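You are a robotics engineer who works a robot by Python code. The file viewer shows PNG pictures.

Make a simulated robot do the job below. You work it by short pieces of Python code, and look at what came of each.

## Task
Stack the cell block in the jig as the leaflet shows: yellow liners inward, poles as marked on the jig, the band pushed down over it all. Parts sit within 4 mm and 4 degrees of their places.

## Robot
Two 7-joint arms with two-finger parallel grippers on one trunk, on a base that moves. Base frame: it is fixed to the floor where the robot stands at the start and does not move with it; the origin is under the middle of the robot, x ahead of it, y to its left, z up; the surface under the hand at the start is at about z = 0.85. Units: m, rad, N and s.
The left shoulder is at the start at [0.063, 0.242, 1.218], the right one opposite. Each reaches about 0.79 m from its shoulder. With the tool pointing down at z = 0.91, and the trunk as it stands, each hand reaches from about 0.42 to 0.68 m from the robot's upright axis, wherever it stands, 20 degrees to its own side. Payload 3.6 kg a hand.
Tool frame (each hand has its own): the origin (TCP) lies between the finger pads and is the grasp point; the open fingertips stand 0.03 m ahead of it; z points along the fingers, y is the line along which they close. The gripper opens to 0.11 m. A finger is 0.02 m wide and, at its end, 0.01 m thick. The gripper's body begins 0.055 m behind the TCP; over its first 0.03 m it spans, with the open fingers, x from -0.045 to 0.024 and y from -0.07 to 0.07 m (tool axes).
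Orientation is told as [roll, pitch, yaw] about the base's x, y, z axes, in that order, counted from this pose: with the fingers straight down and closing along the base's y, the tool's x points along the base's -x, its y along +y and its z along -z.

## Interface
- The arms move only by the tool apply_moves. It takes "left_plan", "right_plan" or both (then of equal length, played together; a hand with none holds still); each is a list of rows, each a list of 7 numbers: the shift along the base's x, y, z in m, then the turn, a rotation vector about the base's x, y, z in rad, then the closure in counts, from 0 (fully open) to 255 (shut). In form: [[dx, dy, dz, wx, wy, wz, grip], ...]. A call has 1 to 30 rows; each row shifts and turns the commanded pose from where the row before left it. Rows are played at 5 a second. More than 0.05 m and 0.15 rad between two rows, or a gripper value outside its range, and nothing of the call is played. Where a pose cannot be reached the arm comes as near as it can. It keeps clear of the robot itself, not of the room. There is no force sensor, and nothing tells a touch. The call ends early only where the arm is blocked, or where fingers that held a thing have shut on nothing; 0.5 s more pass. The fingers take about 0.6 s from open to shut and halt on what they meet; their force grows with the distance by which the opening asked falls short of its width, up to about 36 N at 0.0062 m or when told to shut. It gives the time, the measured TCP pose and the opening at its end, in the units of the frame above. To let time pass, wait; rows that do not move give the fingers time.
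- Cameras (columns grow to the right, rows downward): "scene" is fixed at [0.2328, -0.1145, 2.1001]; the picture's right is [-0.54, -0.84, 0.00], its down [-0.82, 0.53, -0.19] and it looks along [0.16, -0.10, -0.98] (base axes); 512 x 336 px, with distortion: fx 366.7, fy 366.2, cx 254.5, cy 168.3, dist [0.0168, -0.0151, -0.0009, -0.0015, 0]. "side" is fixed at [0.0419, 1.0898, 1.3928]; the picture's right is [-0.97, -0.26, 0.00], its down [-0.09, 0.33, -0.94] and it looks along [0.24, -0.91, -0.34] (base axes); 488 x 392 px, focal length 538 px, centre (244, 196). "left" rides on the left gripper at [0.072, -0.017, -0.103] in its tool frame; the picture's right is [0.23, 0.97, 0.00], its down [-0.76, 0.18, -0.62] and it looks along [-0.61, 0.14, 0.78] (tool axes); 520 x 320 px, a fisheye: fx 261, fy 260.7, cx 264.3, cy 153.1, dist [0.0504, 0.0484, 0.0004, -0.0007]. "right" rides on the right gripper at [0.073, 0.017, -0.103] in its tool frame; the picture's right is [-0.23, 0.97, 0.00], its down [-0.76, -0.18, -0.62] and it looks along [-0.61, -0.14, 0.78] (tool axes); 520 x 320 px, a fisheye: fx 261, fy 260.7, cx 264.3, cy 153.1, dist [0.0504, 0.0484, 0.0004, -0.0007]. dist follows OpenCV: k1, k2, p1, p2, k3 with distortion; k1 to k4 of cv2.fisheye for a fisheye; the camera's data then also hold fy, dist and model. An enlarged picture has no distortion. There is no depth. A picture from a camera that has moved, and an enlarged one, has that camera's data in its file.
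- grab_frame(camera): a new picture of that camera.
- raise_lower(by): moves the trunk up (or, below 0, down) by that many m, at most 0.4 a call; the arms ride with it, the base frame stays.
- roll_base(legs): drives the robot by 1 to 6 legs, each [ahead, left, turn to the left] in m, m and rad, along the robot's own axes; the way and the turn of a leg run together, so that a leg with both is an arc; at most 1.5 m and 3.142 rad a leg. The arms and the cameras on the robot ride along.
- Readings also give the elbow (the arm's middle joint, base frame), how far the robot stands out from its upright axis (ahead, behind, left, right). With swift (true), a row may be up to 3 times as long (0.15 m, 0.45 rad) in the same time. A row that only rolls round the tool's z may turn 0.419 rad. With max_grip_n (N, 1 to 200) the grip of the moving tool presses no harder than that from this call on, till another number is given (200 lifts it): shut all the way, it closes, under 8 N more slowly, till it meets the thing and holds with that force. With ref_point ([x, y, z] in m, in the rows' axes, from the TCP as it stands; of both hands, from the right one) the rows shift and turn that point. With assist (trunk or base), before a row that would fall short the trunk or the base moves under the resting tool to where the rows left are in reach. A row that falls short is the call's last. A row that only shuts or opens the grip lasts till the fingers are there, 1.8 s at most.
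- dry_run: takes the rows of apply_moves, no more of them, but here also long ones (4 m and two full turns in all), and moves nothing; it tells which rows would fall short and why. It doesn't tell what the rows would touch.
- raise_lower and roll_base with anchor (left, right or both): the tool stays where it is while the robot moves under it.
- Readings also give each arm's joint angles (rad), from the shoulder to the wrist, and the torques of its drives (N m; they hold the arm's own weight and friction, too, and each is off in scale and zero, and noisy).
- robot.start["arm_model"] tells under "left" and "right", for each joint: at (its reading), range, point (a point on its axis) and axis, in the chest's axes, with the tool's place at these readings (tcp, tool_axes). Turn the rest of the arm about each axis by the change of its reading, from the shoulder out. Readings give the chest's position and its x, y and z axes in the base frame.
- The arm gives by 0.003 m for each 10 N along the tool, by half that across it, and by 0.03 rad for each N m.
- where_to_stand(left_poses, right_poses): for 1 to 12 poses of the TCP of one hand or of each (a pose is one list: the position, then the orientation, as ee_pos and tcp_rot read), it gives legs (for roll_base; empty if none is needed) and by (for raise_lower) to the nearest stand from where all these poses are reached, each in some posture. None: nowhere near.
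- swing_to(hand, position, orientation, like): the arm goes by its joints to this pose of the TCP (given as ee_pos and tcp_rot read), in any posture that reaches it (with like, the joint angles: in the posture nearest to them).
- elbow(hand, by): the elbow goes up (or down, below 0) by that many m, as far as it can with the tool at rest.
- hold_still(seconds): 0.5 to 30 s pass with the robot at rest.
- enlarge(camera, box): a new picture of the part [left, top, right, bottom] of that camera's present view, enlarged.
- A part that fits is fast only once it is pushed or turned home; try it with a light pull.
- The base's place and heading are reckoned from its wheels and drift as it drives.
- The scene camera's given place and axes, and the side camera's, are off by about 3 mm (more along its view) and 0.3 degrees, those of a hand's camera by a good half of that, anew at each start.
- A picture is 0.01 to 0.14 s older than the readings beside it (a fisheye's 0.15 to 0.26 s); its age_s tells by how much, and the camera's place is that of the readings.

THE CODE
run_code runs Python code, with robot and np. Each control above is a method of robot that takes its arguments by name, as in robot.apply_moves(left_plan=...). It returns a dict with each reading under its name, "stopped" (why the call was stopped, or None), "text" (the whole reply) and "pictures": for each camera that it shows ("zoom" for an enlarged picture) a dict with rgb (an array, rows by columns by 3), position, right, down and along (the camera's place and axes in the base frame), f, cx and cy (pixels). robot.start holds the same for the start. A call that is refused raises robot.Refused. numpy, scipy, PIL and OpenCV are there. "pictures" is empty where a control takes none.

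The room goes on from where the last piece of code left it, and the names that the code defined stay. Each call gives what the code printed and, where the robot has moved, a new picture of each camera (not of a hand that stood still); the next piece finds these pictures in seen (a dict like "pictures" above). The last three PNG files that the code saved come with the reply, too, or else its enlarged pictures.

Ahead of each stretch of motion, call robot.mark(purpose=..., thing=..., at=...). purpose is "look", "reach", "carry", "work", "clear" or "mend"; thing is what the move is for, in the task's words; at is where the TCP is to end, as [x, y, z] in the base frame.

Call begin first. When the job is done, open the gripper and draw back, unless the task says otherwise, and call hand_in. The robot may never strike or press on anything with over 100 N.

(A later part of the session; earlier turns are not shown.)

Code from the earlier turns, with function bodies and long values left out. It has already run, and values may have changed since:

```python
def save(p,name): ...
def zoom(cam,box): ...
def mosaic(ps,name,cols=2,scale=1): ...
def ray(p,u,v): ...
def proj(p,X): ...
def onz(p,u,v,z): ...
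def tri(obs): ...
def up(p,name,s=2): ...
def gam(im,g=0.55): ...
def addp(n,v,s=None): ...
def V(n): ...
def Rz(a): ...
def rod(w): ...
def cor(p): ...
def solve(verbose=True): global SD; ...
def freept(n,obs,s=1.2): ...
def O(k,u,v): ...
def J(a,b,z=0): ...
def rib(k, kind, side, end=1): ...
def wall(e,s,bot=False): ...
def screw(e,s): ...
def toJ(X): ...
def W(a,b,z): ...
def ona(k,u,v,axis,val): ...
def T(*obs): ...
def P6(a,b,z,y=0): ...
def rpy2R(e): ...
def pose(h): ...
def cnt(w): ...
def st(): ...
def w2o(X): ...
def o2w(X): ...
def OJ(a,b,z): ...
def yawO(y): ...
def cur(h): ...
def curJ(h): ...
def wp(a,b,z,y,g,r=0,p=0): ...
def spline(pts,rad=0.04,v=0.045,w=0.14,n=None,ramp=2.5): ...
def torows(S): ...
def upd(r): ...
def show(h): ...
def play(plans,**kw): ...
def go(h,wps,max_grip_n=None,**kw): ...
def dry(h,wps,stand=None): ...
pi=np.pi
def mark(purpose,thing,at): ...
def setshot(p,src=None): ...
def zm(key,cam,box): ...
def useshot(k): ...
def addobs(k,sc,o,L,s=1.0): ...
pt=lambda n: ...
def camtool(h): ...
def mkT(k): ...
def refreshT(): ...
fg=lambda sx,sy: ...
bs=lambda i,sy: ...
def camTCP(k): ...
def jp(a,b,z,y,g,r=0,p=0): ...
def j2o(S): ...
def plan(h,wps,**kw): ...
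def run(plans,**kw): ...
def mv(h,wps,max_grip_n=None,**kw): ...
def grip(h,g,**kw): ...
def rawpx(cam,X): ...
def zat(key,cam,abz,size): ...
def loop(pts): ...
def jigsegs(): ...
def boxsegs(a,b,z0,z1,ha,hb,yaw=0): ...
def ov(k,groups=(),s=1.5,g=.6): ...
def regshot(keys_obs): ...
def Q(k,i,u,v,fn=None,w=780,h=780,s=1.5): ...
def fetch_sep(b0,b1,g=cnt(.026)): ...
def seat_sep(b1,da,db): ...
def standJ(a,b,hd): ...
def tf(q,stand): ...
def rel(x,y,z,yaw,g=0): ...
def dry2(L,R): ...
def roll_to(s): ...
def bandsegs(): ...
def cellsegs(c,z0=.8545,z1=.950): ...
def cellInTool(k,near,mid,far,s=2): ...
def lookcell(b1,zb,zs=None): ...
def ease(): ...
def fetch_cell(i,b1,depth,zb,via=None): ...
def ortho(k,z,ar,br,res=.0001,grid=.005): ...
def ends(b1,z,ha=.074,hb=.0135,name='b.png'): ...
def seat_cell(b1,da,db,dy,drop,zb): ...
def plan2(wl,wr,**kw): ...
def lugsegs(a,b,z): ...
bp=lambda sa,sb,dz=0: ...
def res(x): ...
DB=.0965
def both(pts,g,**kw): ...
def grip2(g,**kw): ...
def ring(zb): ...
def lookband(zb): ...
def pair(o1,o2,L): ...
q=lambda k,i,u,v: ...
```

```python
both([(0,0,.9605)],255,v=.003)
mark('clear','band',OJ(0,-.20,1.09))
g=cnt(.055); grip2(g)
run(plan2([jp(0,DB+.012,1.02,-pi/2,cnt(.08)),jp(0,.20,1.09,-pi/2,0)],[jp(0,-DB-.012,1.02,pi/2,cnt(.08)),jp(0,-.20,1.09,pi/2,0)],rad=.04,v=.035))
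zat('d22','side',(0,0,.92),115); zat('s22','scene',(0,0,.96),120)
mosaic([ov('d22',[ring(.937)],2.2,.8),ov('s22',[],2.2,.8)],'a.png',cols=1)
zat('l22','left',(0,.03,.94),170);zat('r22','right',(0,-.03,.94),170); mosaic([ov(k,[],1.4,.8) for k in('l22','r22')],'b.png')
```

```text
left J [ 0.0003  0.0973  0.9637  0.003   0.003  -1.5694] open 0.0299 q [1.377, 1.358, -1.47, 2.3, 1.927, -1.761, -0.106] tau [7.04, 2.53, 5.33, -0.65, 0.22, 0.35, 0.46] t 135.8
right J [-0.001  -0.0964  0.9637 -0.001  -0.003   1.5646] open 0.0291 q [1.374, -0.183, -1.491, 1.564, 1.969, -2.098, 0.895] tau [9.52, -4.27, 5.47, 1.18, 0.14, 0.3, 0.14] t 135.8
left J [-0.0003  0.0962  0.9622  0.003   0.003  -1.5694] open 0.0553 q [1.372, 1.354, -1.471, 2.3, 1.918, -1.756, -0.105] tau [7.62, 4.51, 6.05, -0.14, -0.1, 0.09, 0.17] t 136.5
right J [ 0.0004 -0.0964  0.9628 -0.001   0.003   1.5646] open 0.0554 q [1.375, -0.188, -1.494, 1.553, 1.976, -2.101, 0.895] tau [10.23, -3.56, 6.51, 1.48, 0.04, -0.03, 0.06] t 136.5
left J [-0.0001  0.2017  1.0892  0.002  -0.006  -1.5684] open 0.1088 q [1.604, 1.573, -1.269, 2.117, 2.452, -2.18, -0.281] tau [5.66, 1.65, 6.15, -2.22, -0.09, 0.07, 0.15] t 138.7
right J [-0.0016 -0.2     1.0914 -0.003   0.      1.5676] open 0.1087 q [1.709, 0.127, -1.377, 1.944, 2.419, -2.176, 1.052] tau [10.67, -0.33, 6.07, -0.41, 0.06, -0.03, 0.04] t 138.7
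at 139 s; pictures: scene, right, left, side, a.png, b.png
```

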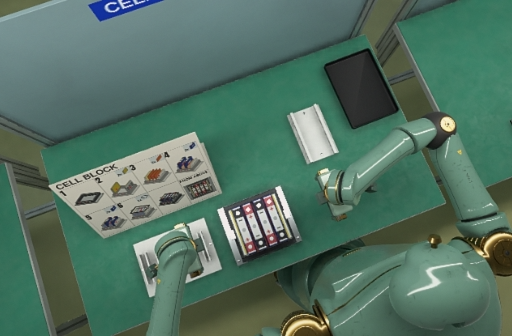

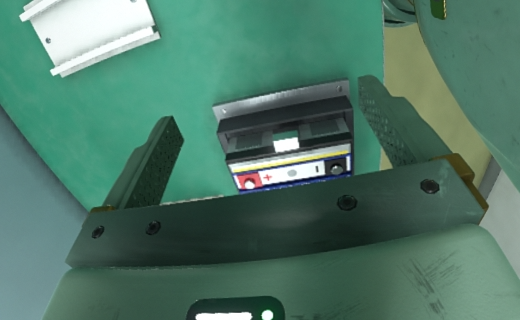

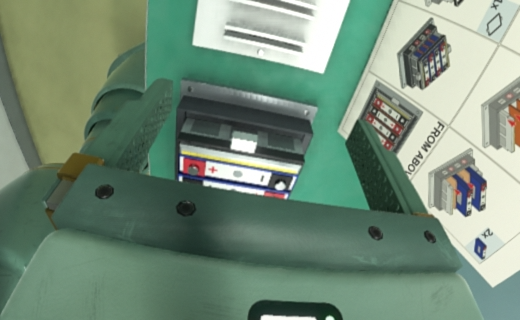

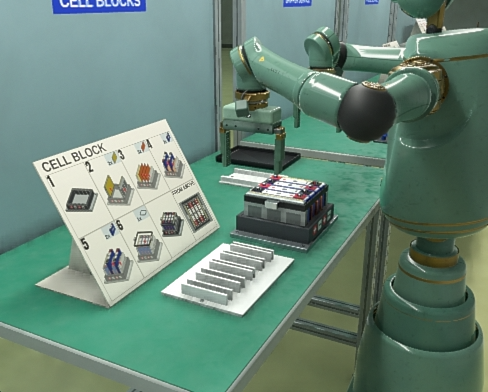

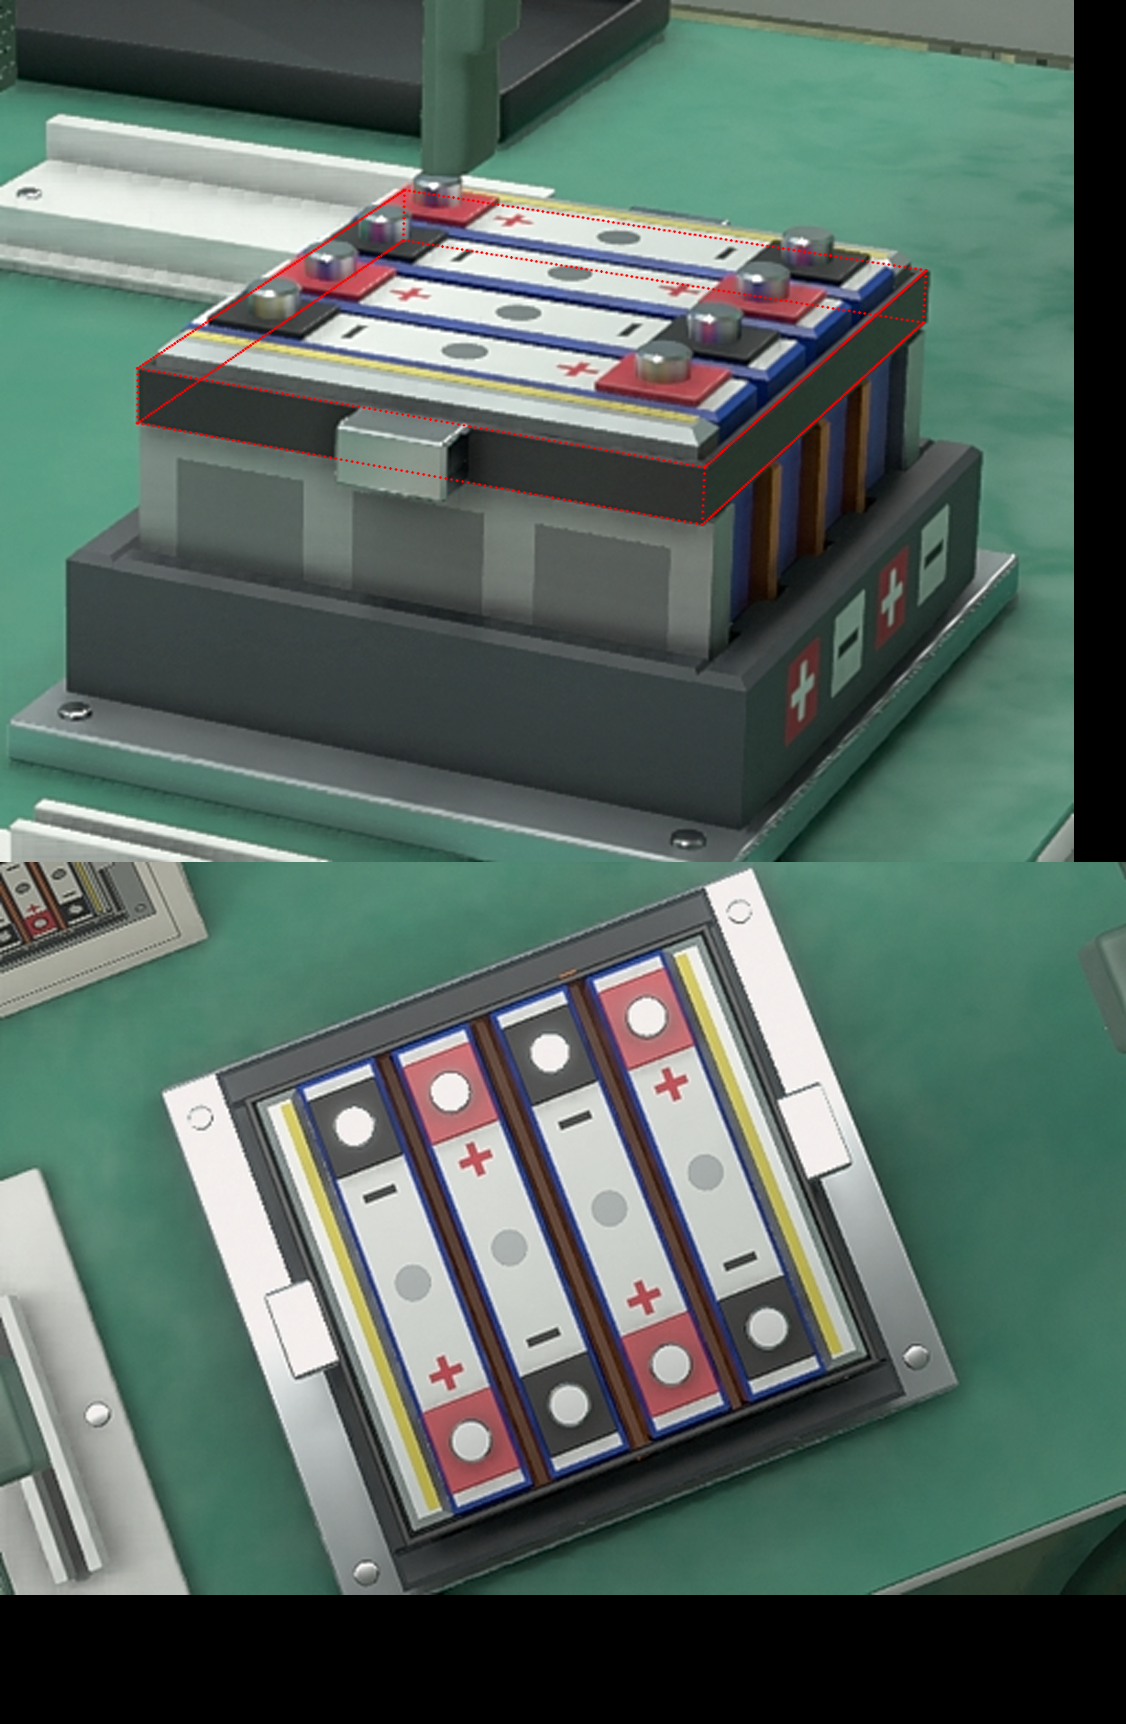

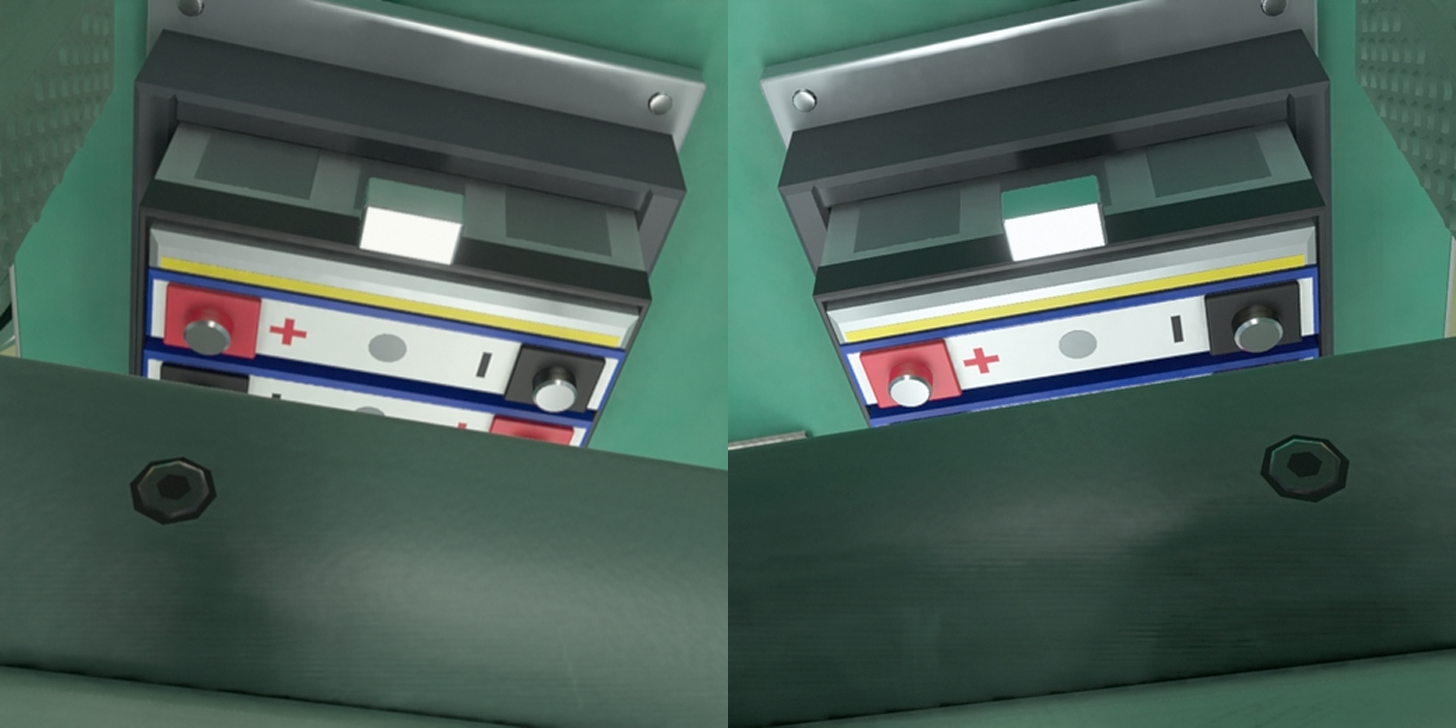

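Request:
hand_in()

```text
Handed in.
```

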